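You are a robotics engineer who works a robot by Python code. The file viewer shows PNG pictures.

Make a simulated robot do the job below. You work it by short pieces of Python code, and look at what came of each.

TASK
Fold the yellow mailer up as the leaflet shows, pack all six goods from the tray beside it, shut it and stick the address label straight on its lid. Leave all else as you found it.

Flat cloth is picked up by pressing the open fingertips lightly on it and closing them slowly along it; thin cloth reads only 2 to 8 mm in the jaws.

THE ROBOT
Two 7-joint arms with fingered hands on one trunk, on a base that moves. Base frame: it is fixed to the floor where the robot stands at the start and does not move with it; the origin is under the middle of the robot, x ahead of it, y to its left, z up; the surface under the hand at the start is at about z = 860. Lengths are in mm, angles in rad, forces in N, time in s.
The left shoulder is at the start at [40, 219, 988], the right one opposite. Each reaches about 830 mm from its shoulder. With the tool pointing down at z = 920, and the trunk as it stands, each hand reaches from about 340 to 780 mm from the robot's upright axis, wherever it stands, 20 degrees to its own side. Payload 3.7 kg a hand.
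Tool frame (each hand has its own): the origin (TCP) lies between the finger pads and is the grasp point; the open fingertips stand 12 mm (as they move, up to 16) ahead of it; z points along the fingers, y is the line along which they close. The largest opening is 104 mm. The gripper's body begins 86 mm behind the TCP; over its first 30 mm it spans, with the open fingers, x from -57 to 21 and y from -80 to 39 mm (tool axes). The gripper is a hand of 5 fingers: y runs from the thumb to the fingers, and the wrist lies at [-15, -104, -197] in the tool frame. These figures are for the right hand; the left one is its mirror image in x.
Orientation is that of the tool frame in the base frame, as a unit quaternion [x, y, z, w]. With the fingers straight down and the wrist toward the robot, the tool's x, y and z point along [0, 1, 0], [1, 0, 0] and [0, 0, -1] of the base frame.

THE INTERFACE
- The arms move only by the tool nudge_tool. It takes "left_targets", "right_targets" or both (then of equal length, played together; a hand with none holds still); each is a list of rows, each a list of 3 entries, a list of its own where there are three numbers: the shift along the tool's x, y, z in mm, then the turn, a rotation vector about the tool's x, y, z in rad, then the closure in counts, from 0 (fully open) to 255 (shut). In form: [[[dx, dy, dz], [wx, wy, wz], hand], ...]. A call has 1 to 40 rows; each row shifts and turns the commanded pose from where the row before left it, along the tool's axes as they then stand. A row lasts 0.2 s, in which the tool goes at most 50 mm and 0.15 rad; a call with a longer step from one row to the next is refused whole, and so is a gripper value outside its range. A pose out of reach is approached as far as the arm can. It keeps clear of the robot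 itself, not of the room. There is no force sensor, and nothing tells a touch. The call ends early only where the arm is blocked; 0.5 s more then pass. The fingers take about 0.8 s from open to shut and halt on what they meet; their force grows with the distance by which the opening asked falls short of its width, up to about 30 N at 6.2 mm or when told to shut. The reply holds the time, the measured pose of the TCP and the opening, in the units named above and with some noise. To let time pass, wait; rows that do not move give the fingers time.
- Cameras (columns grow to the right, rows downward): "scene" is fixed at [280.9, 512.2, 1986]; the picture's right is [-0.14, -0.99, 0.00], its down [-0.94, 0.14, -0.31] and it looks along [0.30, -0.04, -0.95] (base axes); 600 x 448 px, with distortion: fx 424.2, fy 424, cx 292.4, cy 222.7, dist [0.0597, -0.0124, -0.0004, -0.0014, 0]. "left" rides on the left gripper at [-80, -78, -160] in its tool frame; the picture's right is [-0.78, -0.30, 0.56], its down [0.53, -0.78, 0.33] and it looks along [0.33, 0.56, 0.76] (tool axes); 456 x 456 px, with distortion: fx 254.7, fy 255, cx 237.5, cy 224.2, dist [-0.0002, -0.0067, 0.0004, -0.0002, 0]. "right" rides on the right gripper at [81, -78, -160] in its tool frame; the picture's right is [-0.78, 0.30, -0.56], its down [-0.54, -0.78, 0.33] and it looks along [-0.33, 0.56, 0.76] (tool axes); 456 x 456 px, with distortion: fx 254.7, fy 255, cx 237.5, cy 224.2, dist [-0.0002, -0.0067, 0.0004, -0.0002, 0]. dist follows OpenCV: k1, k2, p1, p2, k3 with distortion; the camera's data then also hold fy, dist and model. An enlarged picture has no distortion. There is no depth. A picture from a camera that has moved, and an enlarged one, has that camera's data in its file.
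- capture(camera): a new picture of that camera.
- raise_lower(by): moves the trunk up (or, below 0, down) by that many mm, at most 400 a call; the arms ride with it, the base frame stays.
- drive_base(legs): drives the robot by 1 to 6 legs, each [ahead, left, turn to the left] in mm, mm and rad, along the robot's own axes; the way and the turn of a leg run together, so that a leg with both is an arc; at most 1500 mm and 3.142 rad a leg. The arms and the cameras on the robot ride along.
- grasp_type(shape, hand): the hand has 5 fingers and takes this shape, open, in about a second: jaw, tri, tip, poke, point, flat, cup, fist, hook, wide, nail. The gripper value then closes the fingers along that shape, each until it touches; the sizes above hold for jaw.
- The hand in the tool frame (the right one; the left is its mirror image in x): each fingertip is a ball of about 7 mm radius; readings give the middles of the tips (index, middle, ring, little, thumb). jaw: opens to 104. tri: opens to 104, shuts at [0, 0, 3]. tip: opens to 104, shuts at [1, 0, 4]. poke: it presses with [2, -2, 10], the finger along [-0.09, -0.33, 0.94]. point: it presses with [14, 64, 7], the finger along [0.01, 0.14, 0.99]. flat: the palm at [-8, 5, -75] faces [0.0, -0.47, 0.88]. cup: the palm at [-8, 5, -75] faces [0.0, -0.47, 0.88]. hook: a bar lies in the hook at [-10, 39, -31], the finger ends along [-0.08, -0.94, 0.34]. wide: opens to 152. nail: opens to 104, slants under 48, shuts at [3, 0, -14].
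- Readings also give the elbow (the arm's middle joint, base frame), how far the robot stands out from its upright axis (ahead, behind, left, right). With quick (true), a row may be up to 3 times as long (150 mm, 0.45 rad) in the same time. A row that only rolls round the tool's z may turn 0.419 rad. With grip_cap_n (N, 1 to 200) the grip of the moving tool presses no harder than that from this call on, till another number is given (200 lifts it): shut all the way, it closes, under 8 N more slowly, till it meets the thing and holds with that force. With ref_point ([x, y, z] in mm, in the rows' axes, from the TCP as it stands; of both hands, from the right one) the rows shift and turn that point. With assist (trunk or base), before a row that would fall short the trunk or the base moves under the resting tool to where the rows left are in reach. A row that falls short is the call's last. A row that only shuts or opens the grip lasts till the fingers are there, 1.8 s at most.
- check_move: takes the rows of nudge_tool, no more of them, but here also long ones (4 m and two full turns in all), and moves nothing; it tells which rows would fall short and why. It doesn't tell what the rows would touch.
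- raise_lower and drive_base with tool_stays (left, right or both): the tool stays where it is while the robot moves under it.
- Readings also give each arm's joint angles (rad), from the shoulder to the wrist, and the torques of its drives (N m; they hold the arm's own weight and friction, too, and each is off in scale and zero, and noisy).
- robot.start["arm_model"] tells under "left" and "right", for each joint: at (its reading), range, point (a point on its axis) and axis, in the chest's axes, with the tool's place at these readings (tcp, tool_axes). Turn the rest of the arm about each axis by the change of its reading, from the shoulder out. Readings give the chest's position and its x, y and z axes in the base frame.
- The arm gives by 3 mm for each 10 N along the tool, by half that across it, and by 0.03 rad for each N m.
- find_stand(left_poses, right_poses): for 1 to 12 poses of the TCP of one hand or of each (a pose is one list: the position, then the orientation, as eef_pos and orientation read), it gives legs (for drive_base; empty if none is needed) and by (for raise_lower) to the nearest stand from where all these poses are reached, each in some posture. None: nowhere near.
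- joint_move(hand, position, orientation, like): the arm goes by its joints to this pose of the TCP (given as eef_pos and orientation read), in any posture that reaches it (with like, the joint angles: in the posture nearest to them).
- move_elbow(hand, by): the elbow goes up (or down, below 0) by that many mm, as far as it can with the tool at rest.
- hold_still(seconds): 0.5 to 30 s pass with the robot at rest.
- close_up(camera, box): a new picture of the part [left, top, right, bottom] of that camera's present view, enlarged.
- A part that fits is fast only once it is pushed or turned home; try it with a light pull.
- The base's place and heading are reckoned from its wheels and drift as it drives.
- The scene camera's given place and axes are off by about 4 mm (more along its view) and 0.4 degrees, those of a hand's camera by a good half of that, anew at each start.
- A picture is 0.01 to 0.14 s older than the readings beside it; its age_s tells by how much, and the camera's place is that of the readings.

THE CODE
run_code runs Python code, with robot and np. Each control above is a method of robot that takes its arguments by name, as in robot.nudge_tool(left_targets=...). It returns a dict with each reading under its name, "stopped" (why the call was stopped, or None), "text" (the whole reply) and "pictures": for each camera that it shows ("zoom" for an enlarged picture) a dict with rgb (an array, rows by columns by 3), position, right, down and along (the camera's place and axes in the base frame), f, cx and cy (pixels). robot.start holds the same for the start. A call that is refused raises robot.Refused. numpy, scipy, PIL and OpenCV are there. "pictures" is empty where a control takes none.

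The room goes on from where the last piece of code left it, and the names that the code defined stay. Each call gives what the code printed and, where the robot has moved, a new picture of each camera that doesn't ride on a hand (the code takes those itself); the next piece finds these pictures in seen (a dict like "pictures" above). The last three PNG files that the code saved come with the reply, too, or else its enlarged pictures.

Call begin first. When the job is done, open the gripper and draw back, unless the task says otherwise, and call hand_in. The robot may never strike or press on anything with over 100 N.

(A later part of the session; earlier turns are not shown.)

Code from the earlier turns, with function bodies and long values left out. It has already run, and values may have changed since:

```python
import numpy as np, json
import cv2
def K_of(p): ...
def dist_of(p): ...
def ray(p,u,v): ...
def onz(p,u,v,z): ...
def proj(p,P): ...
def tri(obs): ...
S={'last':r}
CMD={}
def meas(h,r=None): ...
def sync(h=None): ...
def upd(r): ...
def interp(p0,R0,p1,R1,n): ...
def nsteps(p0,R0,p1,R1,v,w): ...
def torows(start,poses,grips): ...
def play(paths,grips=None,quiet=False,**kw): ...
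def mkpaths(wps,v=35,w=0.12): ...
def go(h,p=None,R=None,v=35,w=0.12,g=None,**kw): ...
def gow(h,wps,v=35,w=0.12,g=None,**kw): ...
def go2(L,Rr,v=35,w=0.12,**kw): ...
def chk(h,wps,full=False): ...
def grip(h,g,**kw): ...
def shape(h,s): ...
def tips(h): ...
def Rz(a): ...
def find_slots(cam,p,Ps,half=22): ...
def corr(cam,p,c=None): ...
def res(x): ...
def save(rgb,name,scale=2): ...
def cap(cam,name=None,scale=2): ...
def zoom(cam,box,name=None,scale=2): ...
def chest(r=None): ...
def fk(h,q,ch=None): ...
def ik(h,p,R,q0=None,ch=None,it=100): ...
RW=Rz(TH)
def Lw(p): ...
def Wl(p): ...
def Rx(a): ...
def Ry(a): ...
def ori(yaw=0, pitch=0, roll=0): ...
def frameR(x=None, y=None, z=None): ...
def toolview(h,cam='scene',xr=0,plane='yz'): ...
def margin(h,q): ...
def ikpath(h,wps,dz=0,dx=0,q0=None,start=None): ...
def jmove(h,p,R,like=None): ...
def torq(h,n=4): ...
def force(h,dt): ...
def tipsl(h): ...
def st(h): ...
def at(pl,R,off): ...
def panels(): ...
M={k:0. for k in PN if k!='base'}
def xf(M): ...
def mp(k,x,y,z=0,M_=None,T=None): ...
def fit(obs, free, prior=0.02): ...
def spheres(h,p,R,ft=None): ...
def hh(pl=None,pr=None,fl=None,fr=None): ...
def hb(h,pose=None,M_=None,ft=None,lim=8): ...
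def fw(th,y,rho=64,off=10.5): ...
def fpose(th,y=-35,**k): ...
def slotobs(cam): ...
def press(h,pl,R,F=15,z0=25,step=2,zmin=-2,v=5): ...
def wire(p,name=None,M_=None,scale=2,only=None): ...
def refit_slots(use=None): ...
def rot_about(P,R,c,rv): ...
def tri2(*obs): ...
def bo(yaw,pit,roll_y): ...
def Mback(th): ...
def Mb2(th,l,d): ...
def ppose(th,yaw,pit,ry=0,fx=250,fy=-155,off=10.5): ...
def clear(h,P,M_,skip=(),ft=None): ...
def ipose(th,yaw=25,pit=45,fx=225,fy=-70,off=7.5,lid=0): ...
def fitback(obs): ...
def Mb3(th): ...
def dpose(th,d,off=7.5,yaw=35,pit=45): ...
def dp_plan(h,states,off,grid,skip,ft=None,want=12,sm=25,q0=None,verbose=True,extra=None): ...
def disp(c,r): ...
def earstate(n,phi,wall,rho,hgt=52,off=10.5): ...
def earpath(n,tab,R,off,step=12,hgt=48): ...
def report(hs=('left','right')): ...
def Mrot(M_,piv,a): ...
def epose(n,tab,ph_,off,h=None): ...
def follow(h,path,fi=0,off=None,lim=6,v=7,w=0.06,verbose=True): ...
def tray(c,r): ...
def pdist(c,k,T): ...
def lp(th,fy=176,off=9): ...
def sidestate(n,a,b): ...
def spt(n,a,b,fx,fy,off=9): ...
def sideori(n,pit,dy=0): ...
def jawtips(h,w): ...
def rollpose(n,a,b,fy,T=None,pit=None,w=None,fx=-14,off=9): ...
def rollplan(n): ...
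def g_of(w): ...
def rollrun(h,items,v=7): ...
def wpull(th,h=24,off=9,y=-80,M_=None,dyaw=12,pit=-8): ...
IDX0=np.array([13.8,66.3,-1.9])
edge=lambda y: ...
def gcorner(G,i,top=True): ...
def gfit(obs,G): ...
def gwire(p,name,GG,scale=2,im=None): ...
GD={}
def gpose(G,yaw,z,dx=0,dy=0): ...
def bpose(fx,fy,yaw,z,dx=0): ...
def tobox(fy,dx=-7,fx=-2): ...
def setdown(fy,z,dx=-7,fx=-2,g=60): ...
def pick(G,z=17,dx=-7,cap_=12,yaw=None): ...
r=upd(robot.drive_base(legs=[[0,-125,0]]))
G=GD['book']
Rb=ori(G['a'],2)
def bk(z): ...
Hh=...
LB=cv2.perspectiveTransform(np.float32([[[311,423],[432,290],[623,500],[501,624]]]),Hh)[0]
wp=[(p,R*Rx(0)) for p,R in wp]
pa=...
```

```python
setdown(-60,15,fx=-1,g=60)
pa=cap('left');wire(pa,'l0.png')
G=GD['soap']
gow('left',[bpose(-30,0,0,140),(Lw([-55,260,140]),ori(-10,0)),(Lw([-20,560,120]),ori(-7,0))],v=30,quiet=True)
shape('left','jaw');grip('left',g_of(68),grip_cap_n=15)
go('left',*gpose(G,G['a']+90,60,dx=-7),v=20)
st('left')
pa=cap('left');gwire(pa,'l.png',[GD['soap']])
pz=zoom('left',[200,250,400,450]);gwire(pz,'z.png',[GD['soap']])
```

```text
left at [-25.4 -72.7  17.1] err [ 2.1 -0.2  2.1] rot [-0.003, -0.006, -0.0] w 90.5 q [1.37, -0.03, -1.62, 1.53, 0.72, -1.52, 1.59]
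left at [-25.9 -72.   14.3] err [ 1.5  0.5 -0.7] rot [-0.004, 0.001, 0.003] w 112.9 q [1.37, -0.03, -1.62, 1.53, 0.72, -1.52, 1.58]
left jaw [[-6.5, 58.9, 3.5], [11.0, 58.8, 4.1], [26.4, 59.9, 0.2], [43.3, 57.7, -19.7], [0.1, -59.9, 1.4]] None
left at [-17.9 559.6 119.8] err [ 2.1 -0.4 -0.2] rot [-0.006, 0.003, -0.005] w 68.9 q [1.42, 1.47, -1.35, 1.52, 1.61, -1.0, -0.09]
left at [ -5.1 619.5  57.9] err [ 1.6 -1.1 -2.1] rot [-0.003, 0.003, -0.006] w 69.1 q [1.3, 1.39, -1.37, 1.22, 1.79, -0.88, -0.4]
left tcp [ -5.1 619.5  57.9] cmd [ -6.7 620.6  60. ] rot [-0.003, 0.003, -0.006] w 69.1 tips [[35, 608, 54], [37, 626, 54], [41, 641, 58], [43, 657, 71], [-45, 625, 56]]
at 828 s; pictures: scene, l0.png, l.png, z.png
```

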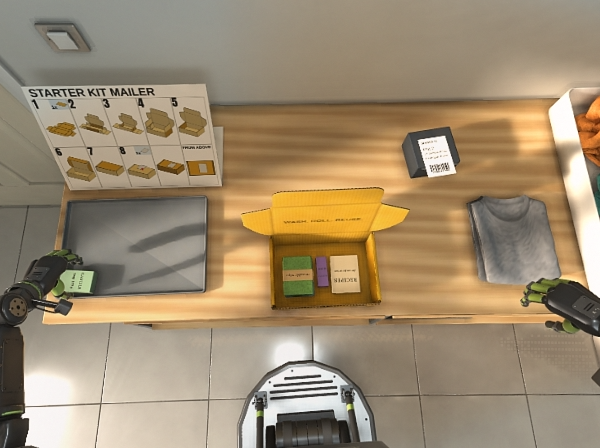

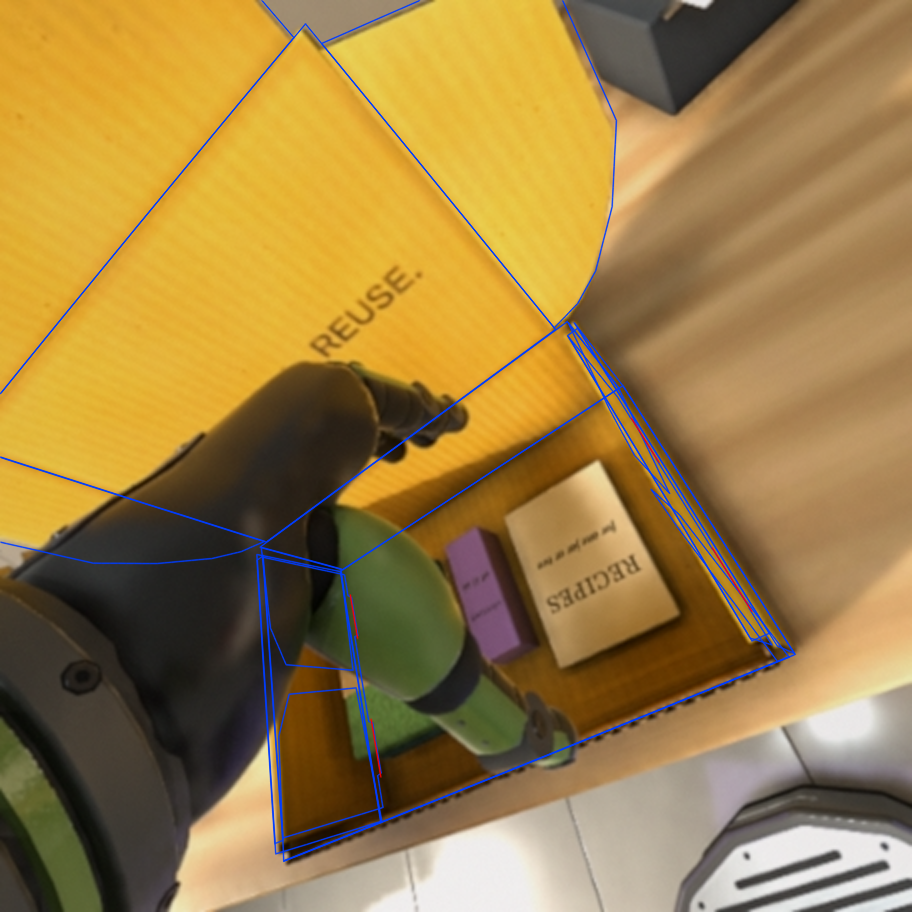

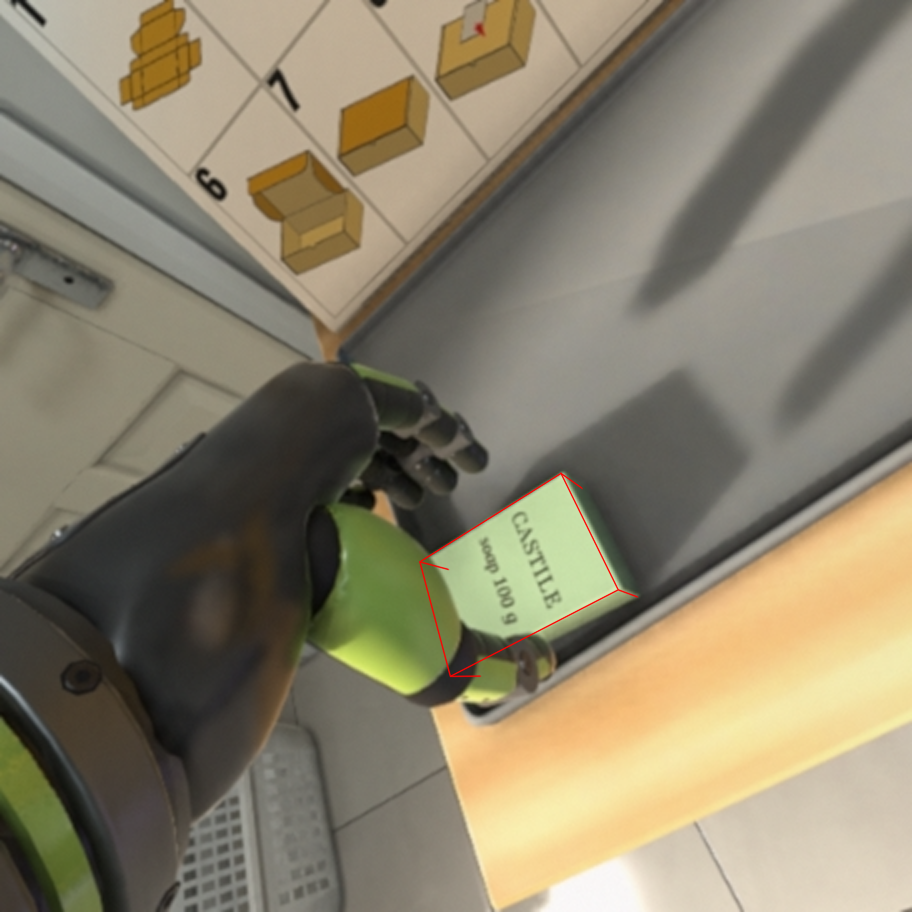

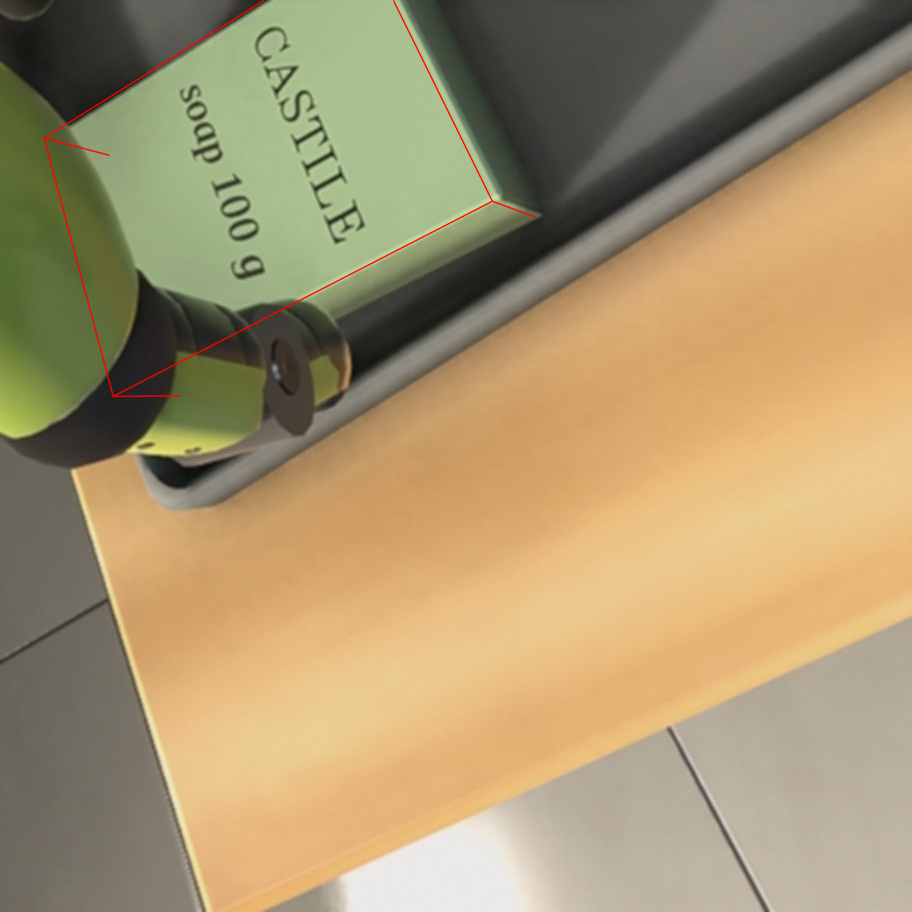

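```python
G=GD['soap'];ya=G['a']+90
go('left',*gpose(G,ya,35,dx=-7),v=8,quiet=True)
go('left',*gpose(G,ya,28.5,dx=-7),v=4);st('left')
grip('left',255,grip_cap_n=12);upd(robot.hold_still(seconds=0.5));st('left')
G['x']+=28;G['y']-=10
go('left',*gpose(G,ya,28.5,dx=-7),v=5);st('left')
grip('left',g_of(72))
pa=cap('left');gwire(pa,'l0.png',[G])
go('left',*gpose(G,ya,20.5,dx=-7),v=4)
grip('left',255,grip_cap_n=15);upd(robot.hold_still(seconds=0.5));st('left')
go('left',*gpose(G,ya,55,dx=-7),v=8)
pa=cap('left','l.png')
```

```text
left at [ -5.8 621.   26.6] err [ 0.9  0.4 -1.9] rot [-0.006, 0.003, -0.003] w 69.6 q [1.23, 1.37, -1.38, 1.2, 1.83, -0.8, -0.44]
left tcp [ -5.8 621.   26.6] cmd [ -6.7 620.6  28.5] rot [-0.006, 0.003, -0.003] w 69.6 tips [[34, 609, 23], [36, 628, 22], [40, 642, 27], [42, 658, 40], [-47, 627, 24]]
left at [ -6.3 621.1  27. ] err [ 0.4  0.5 -1.5] rot [-0.004, 0.004, -0.003] w 46.8 q [1.23, 1.37, -1.38, 1.2, 1.83, -0.8, -0.44]
left tcp [ -6.  621.2  26.8] cmd [ -6.7 620.6  28.5] rot [-0.004, 0.004, -0.003] w 46.7 tips [[22, 611, 23], [25, 629, 23], [25, 646, 27], [24, 660, 39], [-40, 625, 24]]
left at [ 23.7 610.9  26.6] err [ 2.4  0.2 -1.9] rot [-0.003, 0.006, -0.003] w 46.2 q [1.25, 1.28, -1.37, 1.12, 1.79, -0.83, -0.42]
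left tcp [ 23.7 610.9  26.6] cmd [ 21.3 610.6  28.5] rot [-0.003, 0.006, -0.003] w 46.2 tips [[50, 601, 22], [54, 619, 22], [56, 634, 26], [53, 650, 39], [-12, 615, 24]]
left at [ 23.9 609.   27.5] err [ 2.6 -1.6 -1. ] rot [-0.006, 0.003, -0.003] w 73.4 q [1.24, 1.28, -1.37, 1.12, 1.79, -0.82, -0.42]
left at [ 23.5 608.8  19.8] err [ 2.1 -1.8 -0.7] rot [-0.006, 0.003, -0.003] w 73.1 q [1.23, 1.28, -1.37, 1.11, 1.8, -0.8, -0.43]
left at [ 23.3 608.9  20. ] err [ 2.  -1.7 -0.5] rot [-0.006, 0.003, -0.003] w 50.5 q [1.23, 1.28, -1.37, 1.11, 1.8, -0.81, -0.42]
left tcp [ 23.2 608.8  19.9] cmd [ 21.3 610.6  20.5] rot [-0.006, 0.003, -0.003] w 44.6 tips [[48, 600, 16], [50, 617, 16], [51, 633, 19], [51, 648, 32], [-15, 612, 16]]
left at [ 23.1 608.4  52.4] err [ 1.8 -2.2 -2.6] rot [-0.006, 0.003, -0.003] w 43.9 q [1.29, 1.3, -1.34, 1.14, 1.76, -0.89, -0.39]
at 840 s; pictures: scene, l0.png, l.png
```

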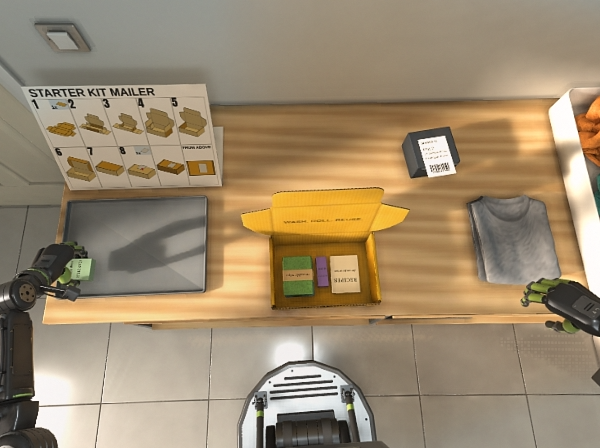

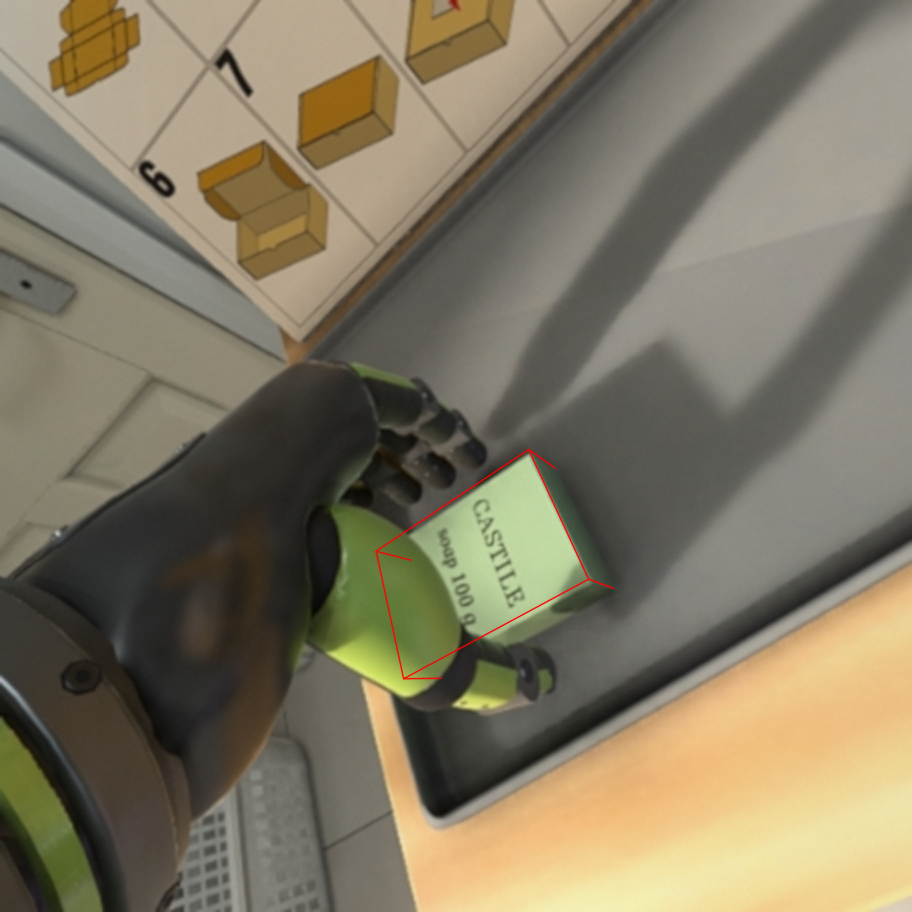

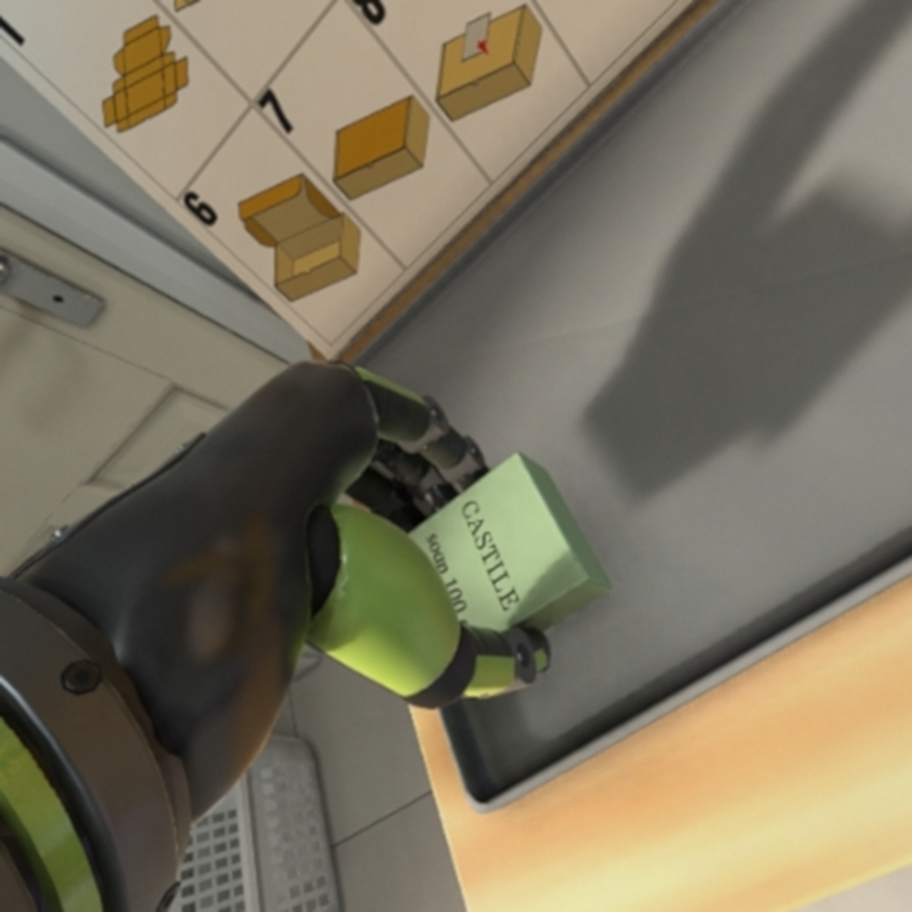

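```python
wp=tobox(-60,fx=2)
wp=[wp[0],(wp[1][0]+[0,0,10],wp[1][1]),(wp[2][0]+[0,0,10],wp[2][1]),wp[3]]
gow('left',wp,v=25);print(S['last']['left_width'])
if S['last']['left_width']>38:
    setdown(-60,27.5,fx=2,g=g_of(74))
pa=cap('left');wire(pa,'l.png')
```

```text
[{}, {}, {}, {}, {}, {}, {}, {}] (219, 11, 15)
[{}, {}, {}, {'base': (3, 21), 'table': (6, 21)}]
left at [-22.6 -72.9 114.9] err [ 1.8 -0.4 -0.1] rot [-0.004, -0.004, 0.001] w 43.8 q [1.62, -0.03, -1.57, 1.56, 0.97, -1.56, 1.57]
43.8
left at [-24.2 -73.7  26.1] err [ 0.3 -1.2 -1.4] rot [-0.001, -0.004, 0.001] w 43.3 q [1.4, -0.04, -1.62, 1.53, 0.76, -1.52, 1.59]
left at [-22.8 -73.3  26.9] err [ 1.7 -0.8 -0.6] rot [-0.004, -0.004, 0.001] w 75.2 q [1.41, -0.04, -1.62, 1.53, 0.76, -1.52, 1.59]
at 855 s; pictures: scene, l.png
```

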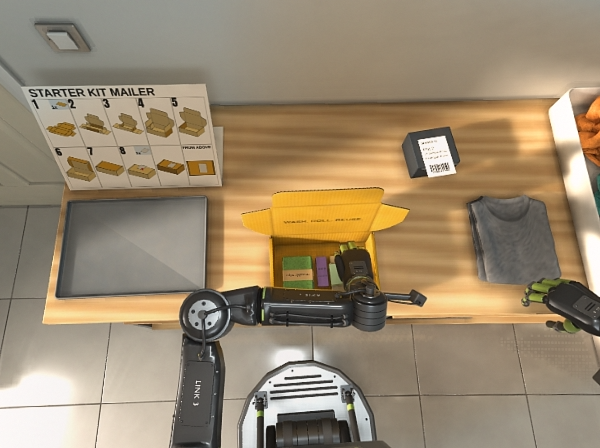

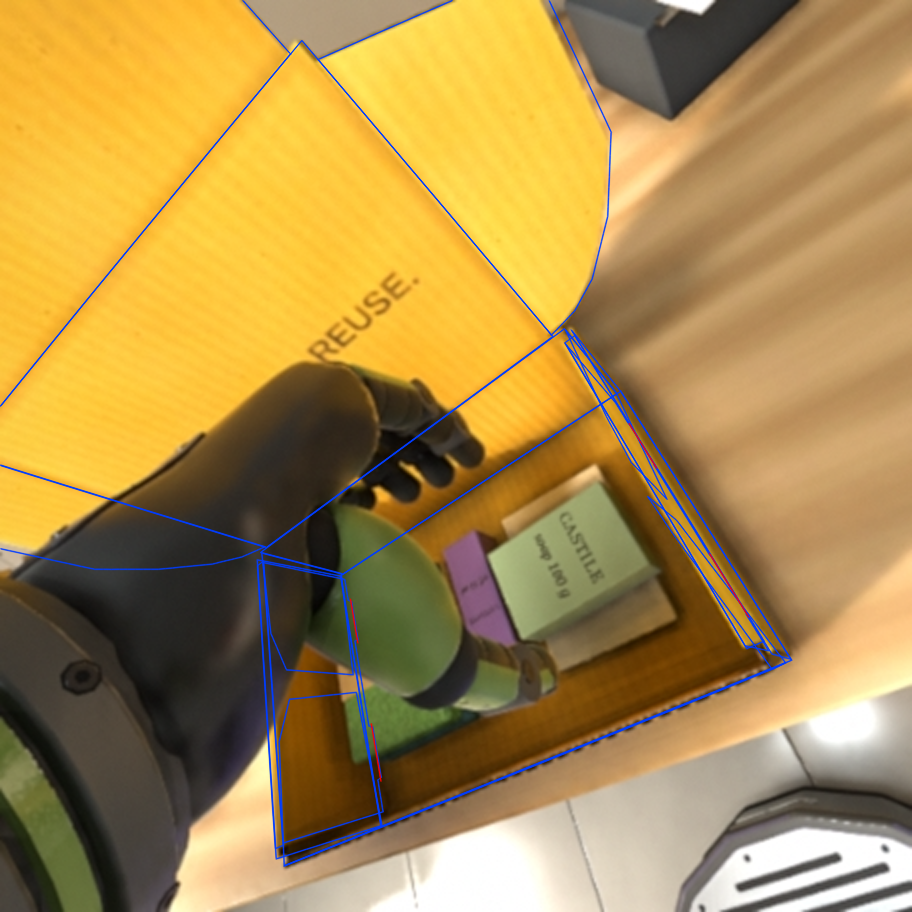

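```python
gow('left',[bpose(-50,0,0,150),(Lw([-130,240,190]),ori(-35,10))],v=30,quiet=True)
r=upd(robot.drive_base(legs=[[0,-45,0]]));print(r['stopped'],r['robot x, y, heading']);sync()
go('right',Lw([-130,-260,190]),ori(35,10))
print(Wl(chest()[0]))
ps=zoom('scene',[230,175,430,325]);wire(ps,'s.png')
pr=cap('right');wire(pr,'r.png')
pl_=cap('left');wire(pl_,'l.png')
```

```text
None [7.7, 448.0, -0.078]
right at [-133.2 -257.2  189.1] err [-3.2  2.8 -0.9] rot [-0.002, -0.001, 0.003] w 42.6 q [1.2, 1.63, -0.9, 2.36, 1.66, -0.96, 0.18]
[-501.5    3.8  291.7]
at 862 s; pictures: scene, s.png, r.png, l.png
```

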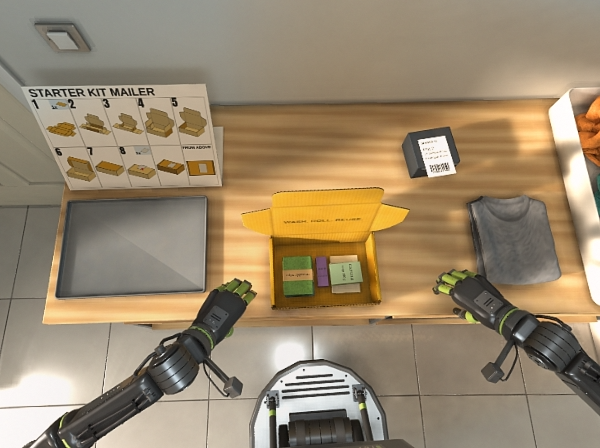

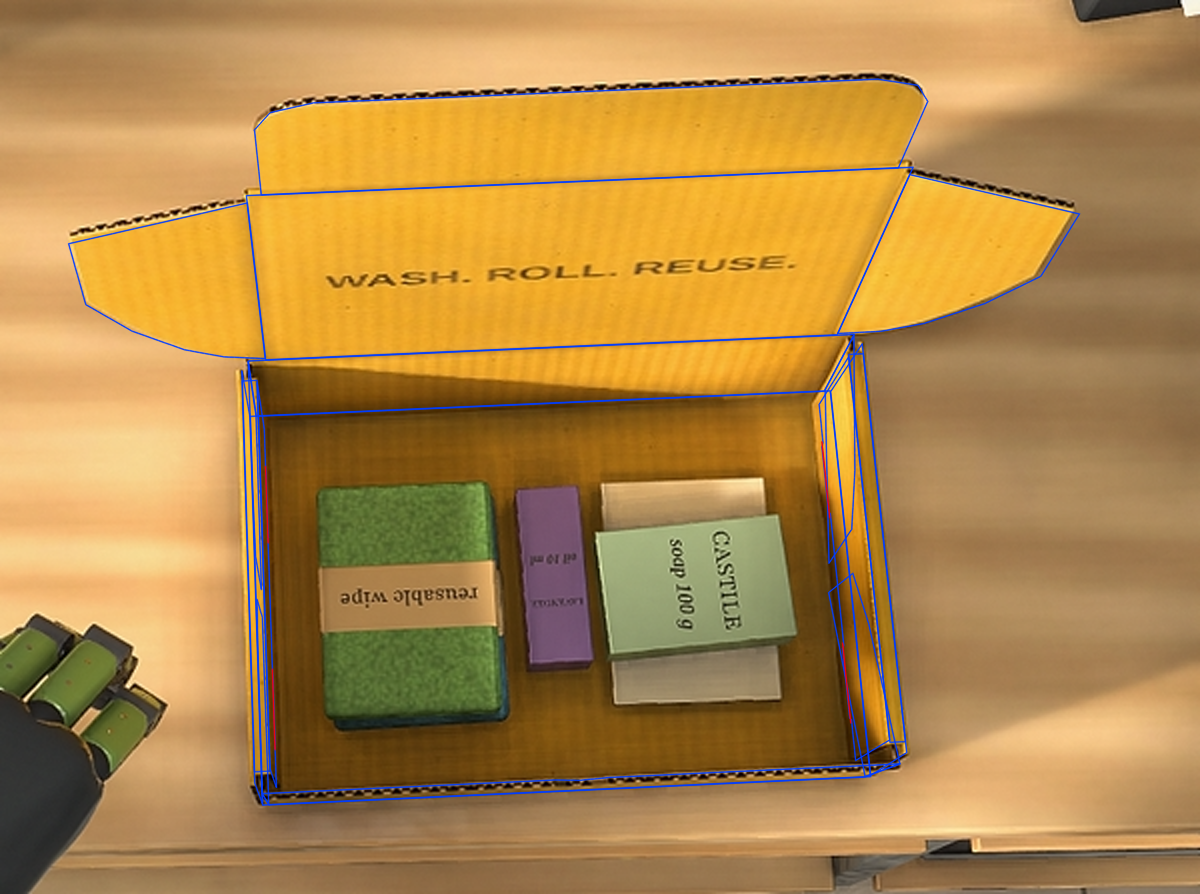

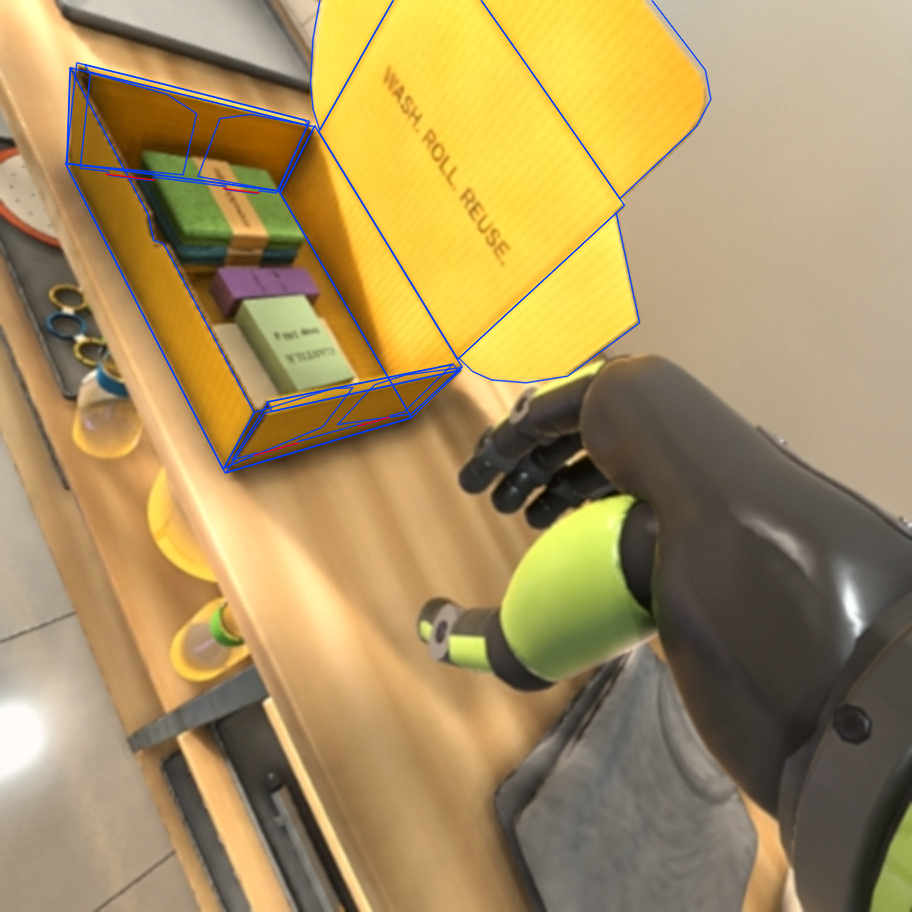

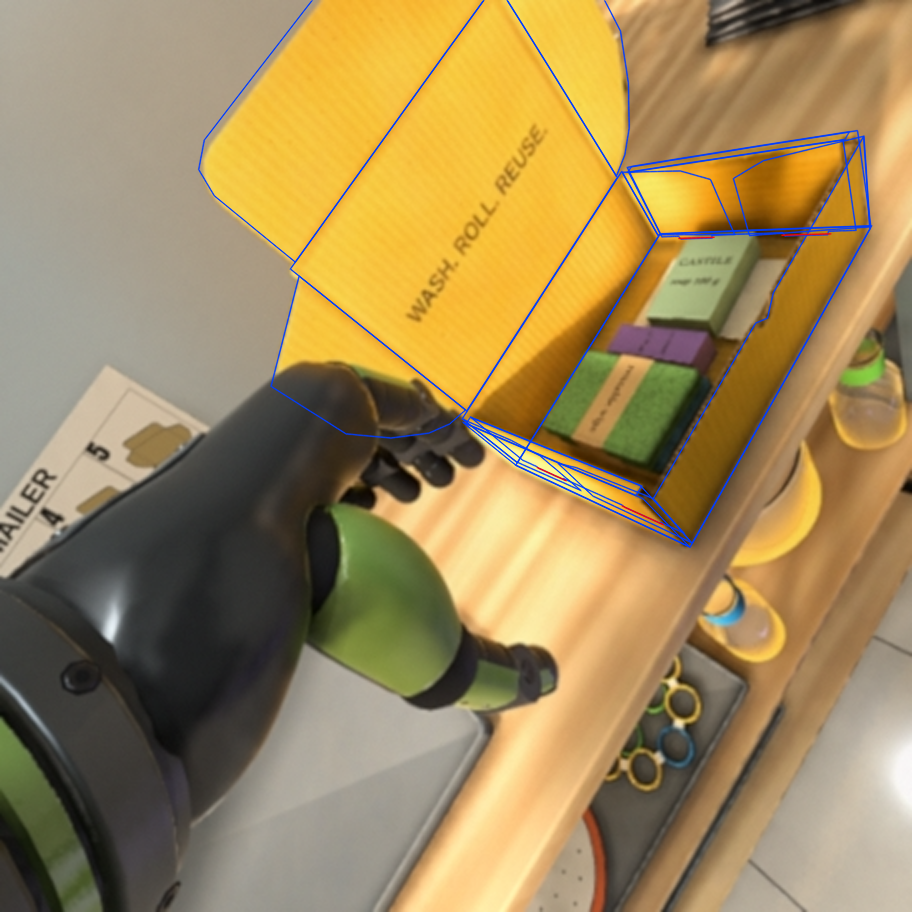

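```python
M['lid']=-2.6
def tpose(lid,tuck,pit,fy=10,r=50,yaw=0,off=0):
    M_=dict(M,lid=lid,tuck=tuck);R=bo(yaw,pit,0)
    return at(mp('tuck',335.5+r,fy,off,M_=M_),R,np.array([0,0,3.5])),M_
TK=[(-2.6,0,10),(2,12,20),(4,30,35),(3,50,50),(2,70,64),(0,85,73),(-2,100,80)]
TP=[tpose(*t) for t in TK]
pre=(TP[0][0][0]+[0,0,50],TP[0][0][1])
wps=[(Lw([-40,-60,350]),ori(10,15)),pre]+[t[0] for t in TP]
for (q,e,w),P in zip(ikpath('right',wps),wps): print(Wl(P[0]),np.round(q,2),round(e,3),round(w,3))
chk('right',wps)
print([hb('right',P,lim=25) for P in interp(*CMD['right'],*wps[0],4)+interp(*wps[0],*pre,3)])
```

```text
[-40. -60. 350.] [ 1.8  0.5 -1.   2.   1.1 -1.8  1.1] 0.0 0.001
[ 87.6   2.7 351.1] [ 1.8  0.1 -1.2  1.3  0.9 -1.7  1. ] 0.0 0.0
[ 87.6   2.7 301.1] [ 1.7  0.2 -1.2  1.4  0.9 -1.7  1.1] 0.0 0.0
[ 59.1   3.1 301. ] [ 1.7  0.3 -1.2  1.7  0.8 -1.7  1.2] 0.0 0.0
[ 36.2   3.5 294.4] [ 1.7  0.3 -1.4  1.9  0.5 -1.7  1.4] 0.0 0.0
[ 25.9   3.6 283.1] [ 1.7  0.3 -1.5  2.1  0.2 -1.8  1.6] 0.0 0.0
[ 20.    3.7 268.1] [ 1.6  0.3 -1.7  2.1 -0.2 -1.9  1.7] 0.0 0.0
[ 22.9   3.7 256.4] [ 1.6  0.3 -1.9  2.1 -0.4 -1.9  1.7] 0.0 0.0
[ 28.3   3.6 244.3] [ 1.6  0.3 -2.   2.  -0.6 -1.9  1.8] 0.0 0.0
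right every row is in reach
[{}, {}, {}, {}, {}, {}, {}]
at 862 s; pictures: scene
```

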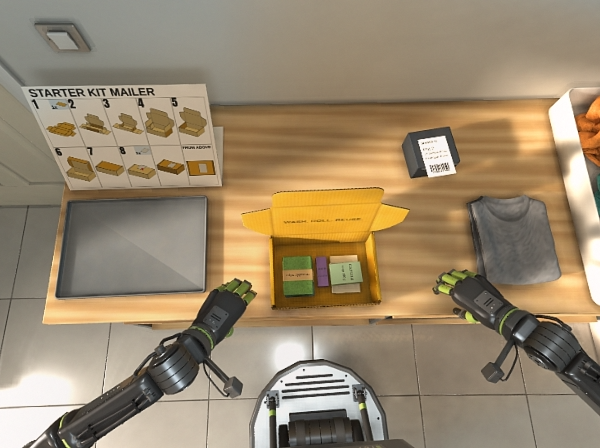

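```python
def ikp(h,wps,dx=0,dy=0,dz=0,q0=None):
    c,A=chest();ch=(c+RW.apply([dx,dy,dz]),A)
    q=np.array(q0 if q0 is not None else S['last'][h+'_joint angles']);out=[];cur=None
    for p,R in wps:
        for pp,RR in (interp(*cur,p,R,nsteps(*cur,p,R,60,0.3)) if cur else [(p,R)]):
            q,e=ik(h,pp,RR,q,ch,60)
        cur=(p,R);out.append((np.round(q,2).tolist(),round(e,3)))
    return out
IDL0=IDX0*[-1,1,1]
def dustpose(n,th,yaw,pit,Mb,fx=280,r=54,off=9):
    s=1 if n=='L' else -1;M_=dict(Mb,**{'dust'+n:th})
    return at(mp('dust'+n,fx,s*(123.5+r),-off,M_=M_),bo(-s*yaw,pit,0),IDL0 if n=='L' else IDX0),M_
Mh=dict(M,lid=0,tuck=80)
DS=[(0,85,45),(20,85,45),(45,80,45),(70,72,45),(95,65,45),(120,60,45),(138,58,45)]
DP=[dustpose('L',*d,Mh) for d in DS]
Ph=tpose(0,80,70)[0]
ptips=[[-13.8,66.3,-1.9],[9.0,-7.8,-52.3],[25.7,-10.3,-59.6],[37.1,-9.5,-61.5],[-18.3,32.6,-28.2]]
shut=[[6,7,4],[-11,7,4],[-27,8,0],[-42,10,-12],[0,-8,3]]
for P,M_ in DP: print(Wl(P[0]),hb('left',P,M_,ptips),hh(P,Ph,ptips,shut))
for dx,dy,dz in [(0,0,0),(0,100,0),(0,100,50),(30,100,50)]:
    print(dx,dy,dz)
    r_=ikp('right',wps,dx,dy,dz);print(r_[2],r_[5],r_[-1])
    l_=ikp('left',[d[0] for d in DP],dx,dy,dz);print(l_[0],l_[3],l_[-1])
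```

```text
[ 95.  216.6 144.3] {'dustL': (-1, 16)} (170, 17, 17)
[ 76.  216.8 145.3] {'dustL': (0, 17)} (165, 17, 17)
[ 50.  208.6 146.5] {'dustL': (0, 17)} (153, 17, 32)
[ 27.3 191.7 147.3] {'dustL': (0, 17)} (133, 17, 32)
[ 14.2 168.7 147.7] {'dustL': (0, 17)} (111, 17, 32)
[ 13.1 144.5 147.5] {'dustL': (0, 17)} (91, 17, 32)
[ 19.6 129.1 147.1] {'dustL': (0, 17)} (80, 17, 32)
0 0 0
([1.73, 0.19, -1.18, 1.38, 0.88, -1.66, 1.05], np.float64(0.0)) ([1.65, 0.33, -1.52, 2.09, 0.15, -1.78, 1.55], np.float64(0.0)) ([1.54, 0.27, -1.95, 1.99, -0.59, -1.9, 1.79], np.float64(0.0))
([1.33, 0.56, -1.19, 0.47, 2.68, -1.61, -1.64], np.float64(0.001)) ([1.1, 1.03, -1.14, 1.44, 2.73, -0.92, -1.47], np.float64(0.001)) ([1.12, 1.08, -1.26, 1.82, 2.6, -0.34, -1.27], np.float64(0.0))
0 100 0
([1.67, 0.44, -1.09, 1.55, 0.92, -1.67, 0.93], np.float64(0.0)) ([1.48, 0.67, -1.32, 2.28, 0.11, -1.64, 1.38], np.float64(0.0)) ([1.25, 0.68, -1.65, 2.17, -0.84, -1.59, 1.66], np.float64(0.0))
([1.24, 0.54, -1.09, 0.82, 2.58, -1.31, -1.51], np.float64(0.0)) ([1.07, 0.87, -1.1, 1.58, 2.51, -0.69, -1.28], np.float64(0.001)) ([1.37, 0.87, -1.58, 1.87, 2.24, -0.04, -0.85], np.float64(0.0))
0 100 50
([1.56, 0.48, -1.11, 1.64, 0.85, -1.62, 0.98], np.float64(0.0)) ([1.35, 0.68, -1.38, 2.29, -0.05, -1.61, 1.42], np.float64(0.0)) ([1.12, 0.66, -1.68, 2.09, -0.97, -1.58, 1.73], np.float64(0.0))
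([1.18, 0.49, -1.09, 0.72, 2.58, -1.34, -1.62], np.float64(0.001)) ([0.96, 0.84, -1.08, 1.53, 2.54, -0.7, -1.41], np.float64(0.001)) ([1.13, 0.84, -1.42, 1.81, 2.34, -0.08, -1.11], np.float64(0.0))
30 100 50
([1.56, 0.52, -1.11, 1.76, 0.87, -1.68, 1.06], np.float64(0.0)) ([1.38, 0.68, -1.43, 2.39, -0.05, -1.72, 1.45], np.float64(0.0)) ([1.18, 0.66, -1.79, 2.18, -0.98, -1.7, 1.71], np.float64(0.0))
([1.11, 0.62, -1.1, 0.98, 2.6, -1.22, -1.57], np.float64(0.0)) ([0.93, 0.91, -1.1, 1.66, 2.56, -0.63, -1.41], np.float64(0.0)) ([1.17, 0.9, -1.51, 1.93, 2.37, 0.01, -1.12], np.float64(0.0))
at 862 s; pictures: none, as the robot has not moved
```

```python
r=upd(robot.drive_base(legs=[[0,90,0]]));print(r['stopped'],r['robot x, y, heading']);sync()
go('left',Lw([-60,330,190]),ori(-55,25),quiet=True)
gow('right',[(Lw([-90,-140,280]),ori(25,12)),wps[0],pre],v=30,g=g_of(46))
st('right')
pl_=cap('left');wire(pl_,'l.png')
pr=cap('right');wire(pr,'r.png')
```

```text
None [12.1, 535.8, -0.072]
right at [ 88.5   3.2 353.2] err [0.8 0.5 2.1] rot [0.0, 0.002, -0.002] w 45.5 q [1.81, 0.4, -1.1, 1.44, 1.0, -1.7, 0.9]
right tcp [ 88.5   3.2 353.2] cmd [ 87.6   2.7 351.1] rot [0.0, 0.002, -0.002] w 45.5 tips [[119, 8, 354], [119, -8, 355], [117, -24, 357], [118, -39, 370], [58, 4, 344]]
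at 869 s; pictures: scene, l.png, r.png
```

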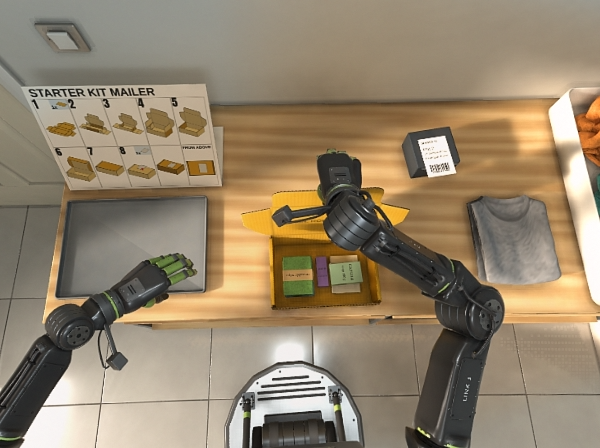

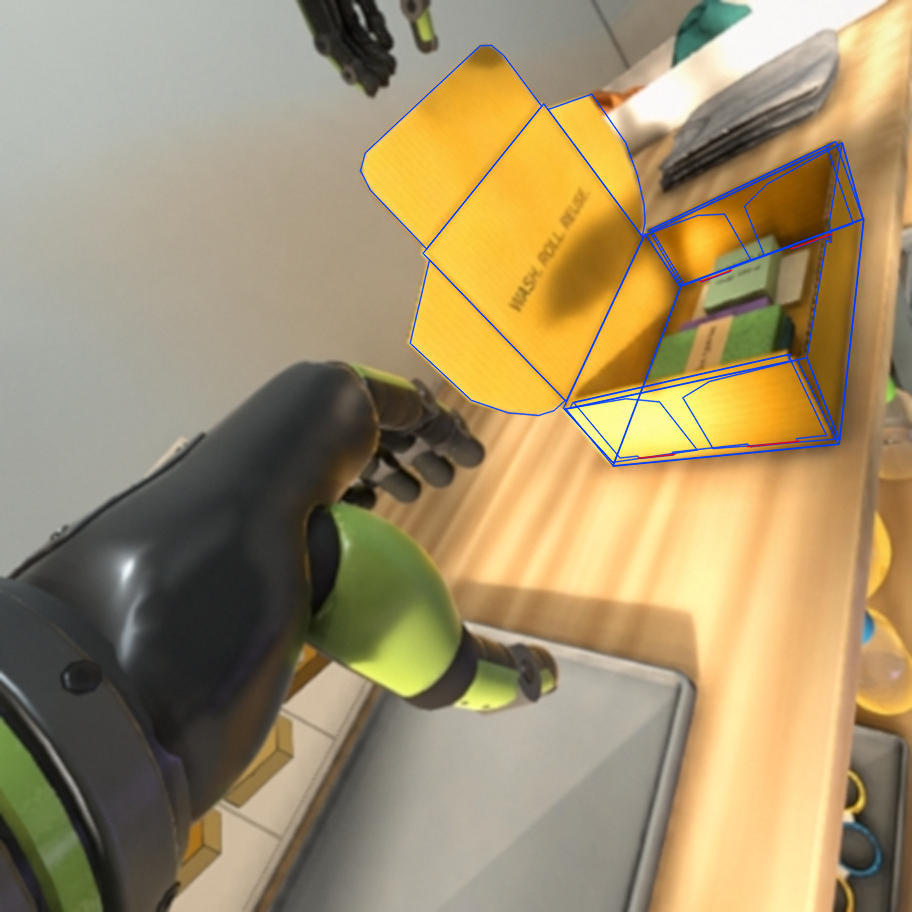

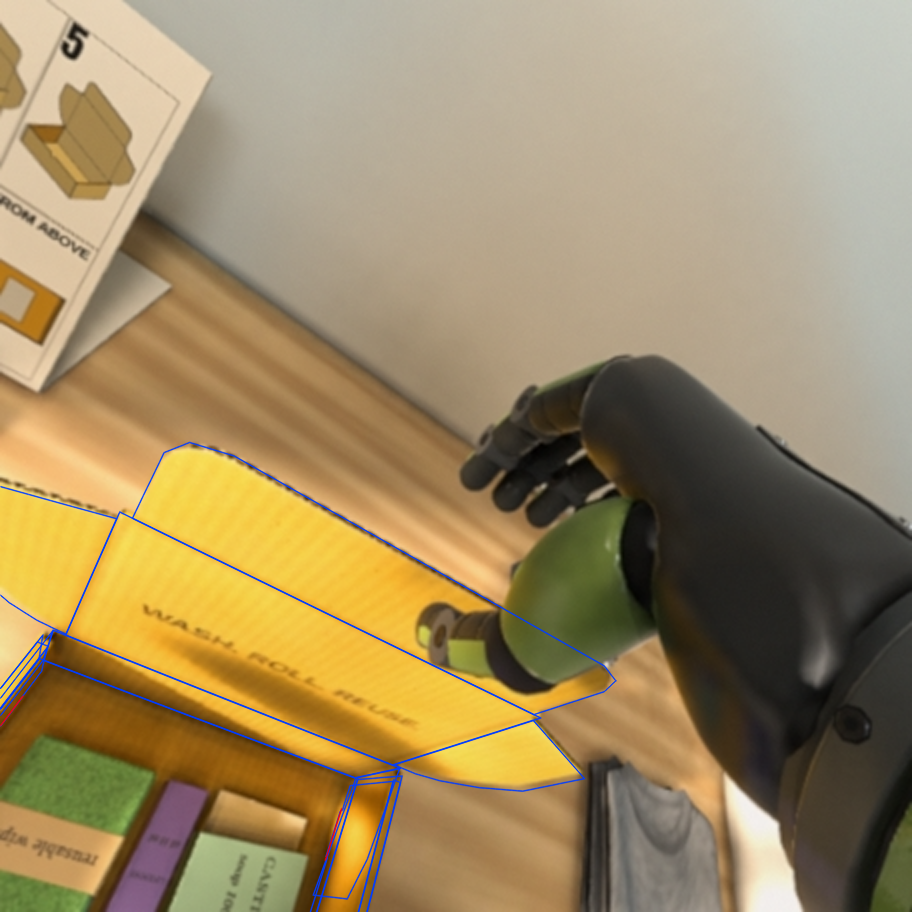

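```python
gow('right',[TP[0][0]],v=10)
grip('right',255,grip_cap_n=20);upd(robot.hold_still(seconds=0.5));st('right')
pl_=cap('left');wire(pl_,'l0.png',TP[0][1])
for P,M_ in TP[1:4]:
    gow('right',[P],v=6,w=0.05)
pl_=cap('left');wire(pl_,'l.png',TP[3][1])
pr=cap('right');wire(pr,'r.png',TP[3][1])
```

```text
right at [ 87.2   1.4 302.6] err [-0.4 -1.3  1.5] rot [0.003, -0.001, -0.002] w 45.5 q [1.69, 0.45, -1.13, 1.57, 0.94, -1.66, 0.97]
right at [ 88.6   1.2 302.7] err [ 1.  -1.5  1.6] rot [0.0, -0.001, 0.004] w 0.1 q [1.69, 0.45, -1.13, 1.57, 0.94, -1.65, 0.96]
right tcp [ 88.5   1.4 302.9] cmd [ 87.6   2.7 301.1] rot [0.0, -0.001, 0.004] w 0.1 tips [[93, 6, 300], [93, -10, 301], [92, -26, 304], [91, -42, 315], [80, 1, 299]]
right at [ 58.1   2.  303.5] err [-1.  -1.1  2.5] rot [0.001, 0.0, 0.008] w 0.1 q [1.65, 0.54, -1.15, 1.86, 0.8, -1.66, 1.12]
right at [ 35.6   1.5 299.4] err [-0.6 -1.9  5. ] rot [0.001, 0.001, 0.013] w 0.1 q [1.58, 0.62, -1.21, 2.13, 0.51, -1.65, 1.28]
right at [ 23.1   1.8 292.2] err [-2.7 -1.9  9.1] rot [-0.002, -0.005, 0.006] w 0.1 q [1.51, 0.66, -1.35, 2.29, 0.12, -1.66, 1.41]
at 878 s; pictures: scene, l0.png, l.png, r.png
```

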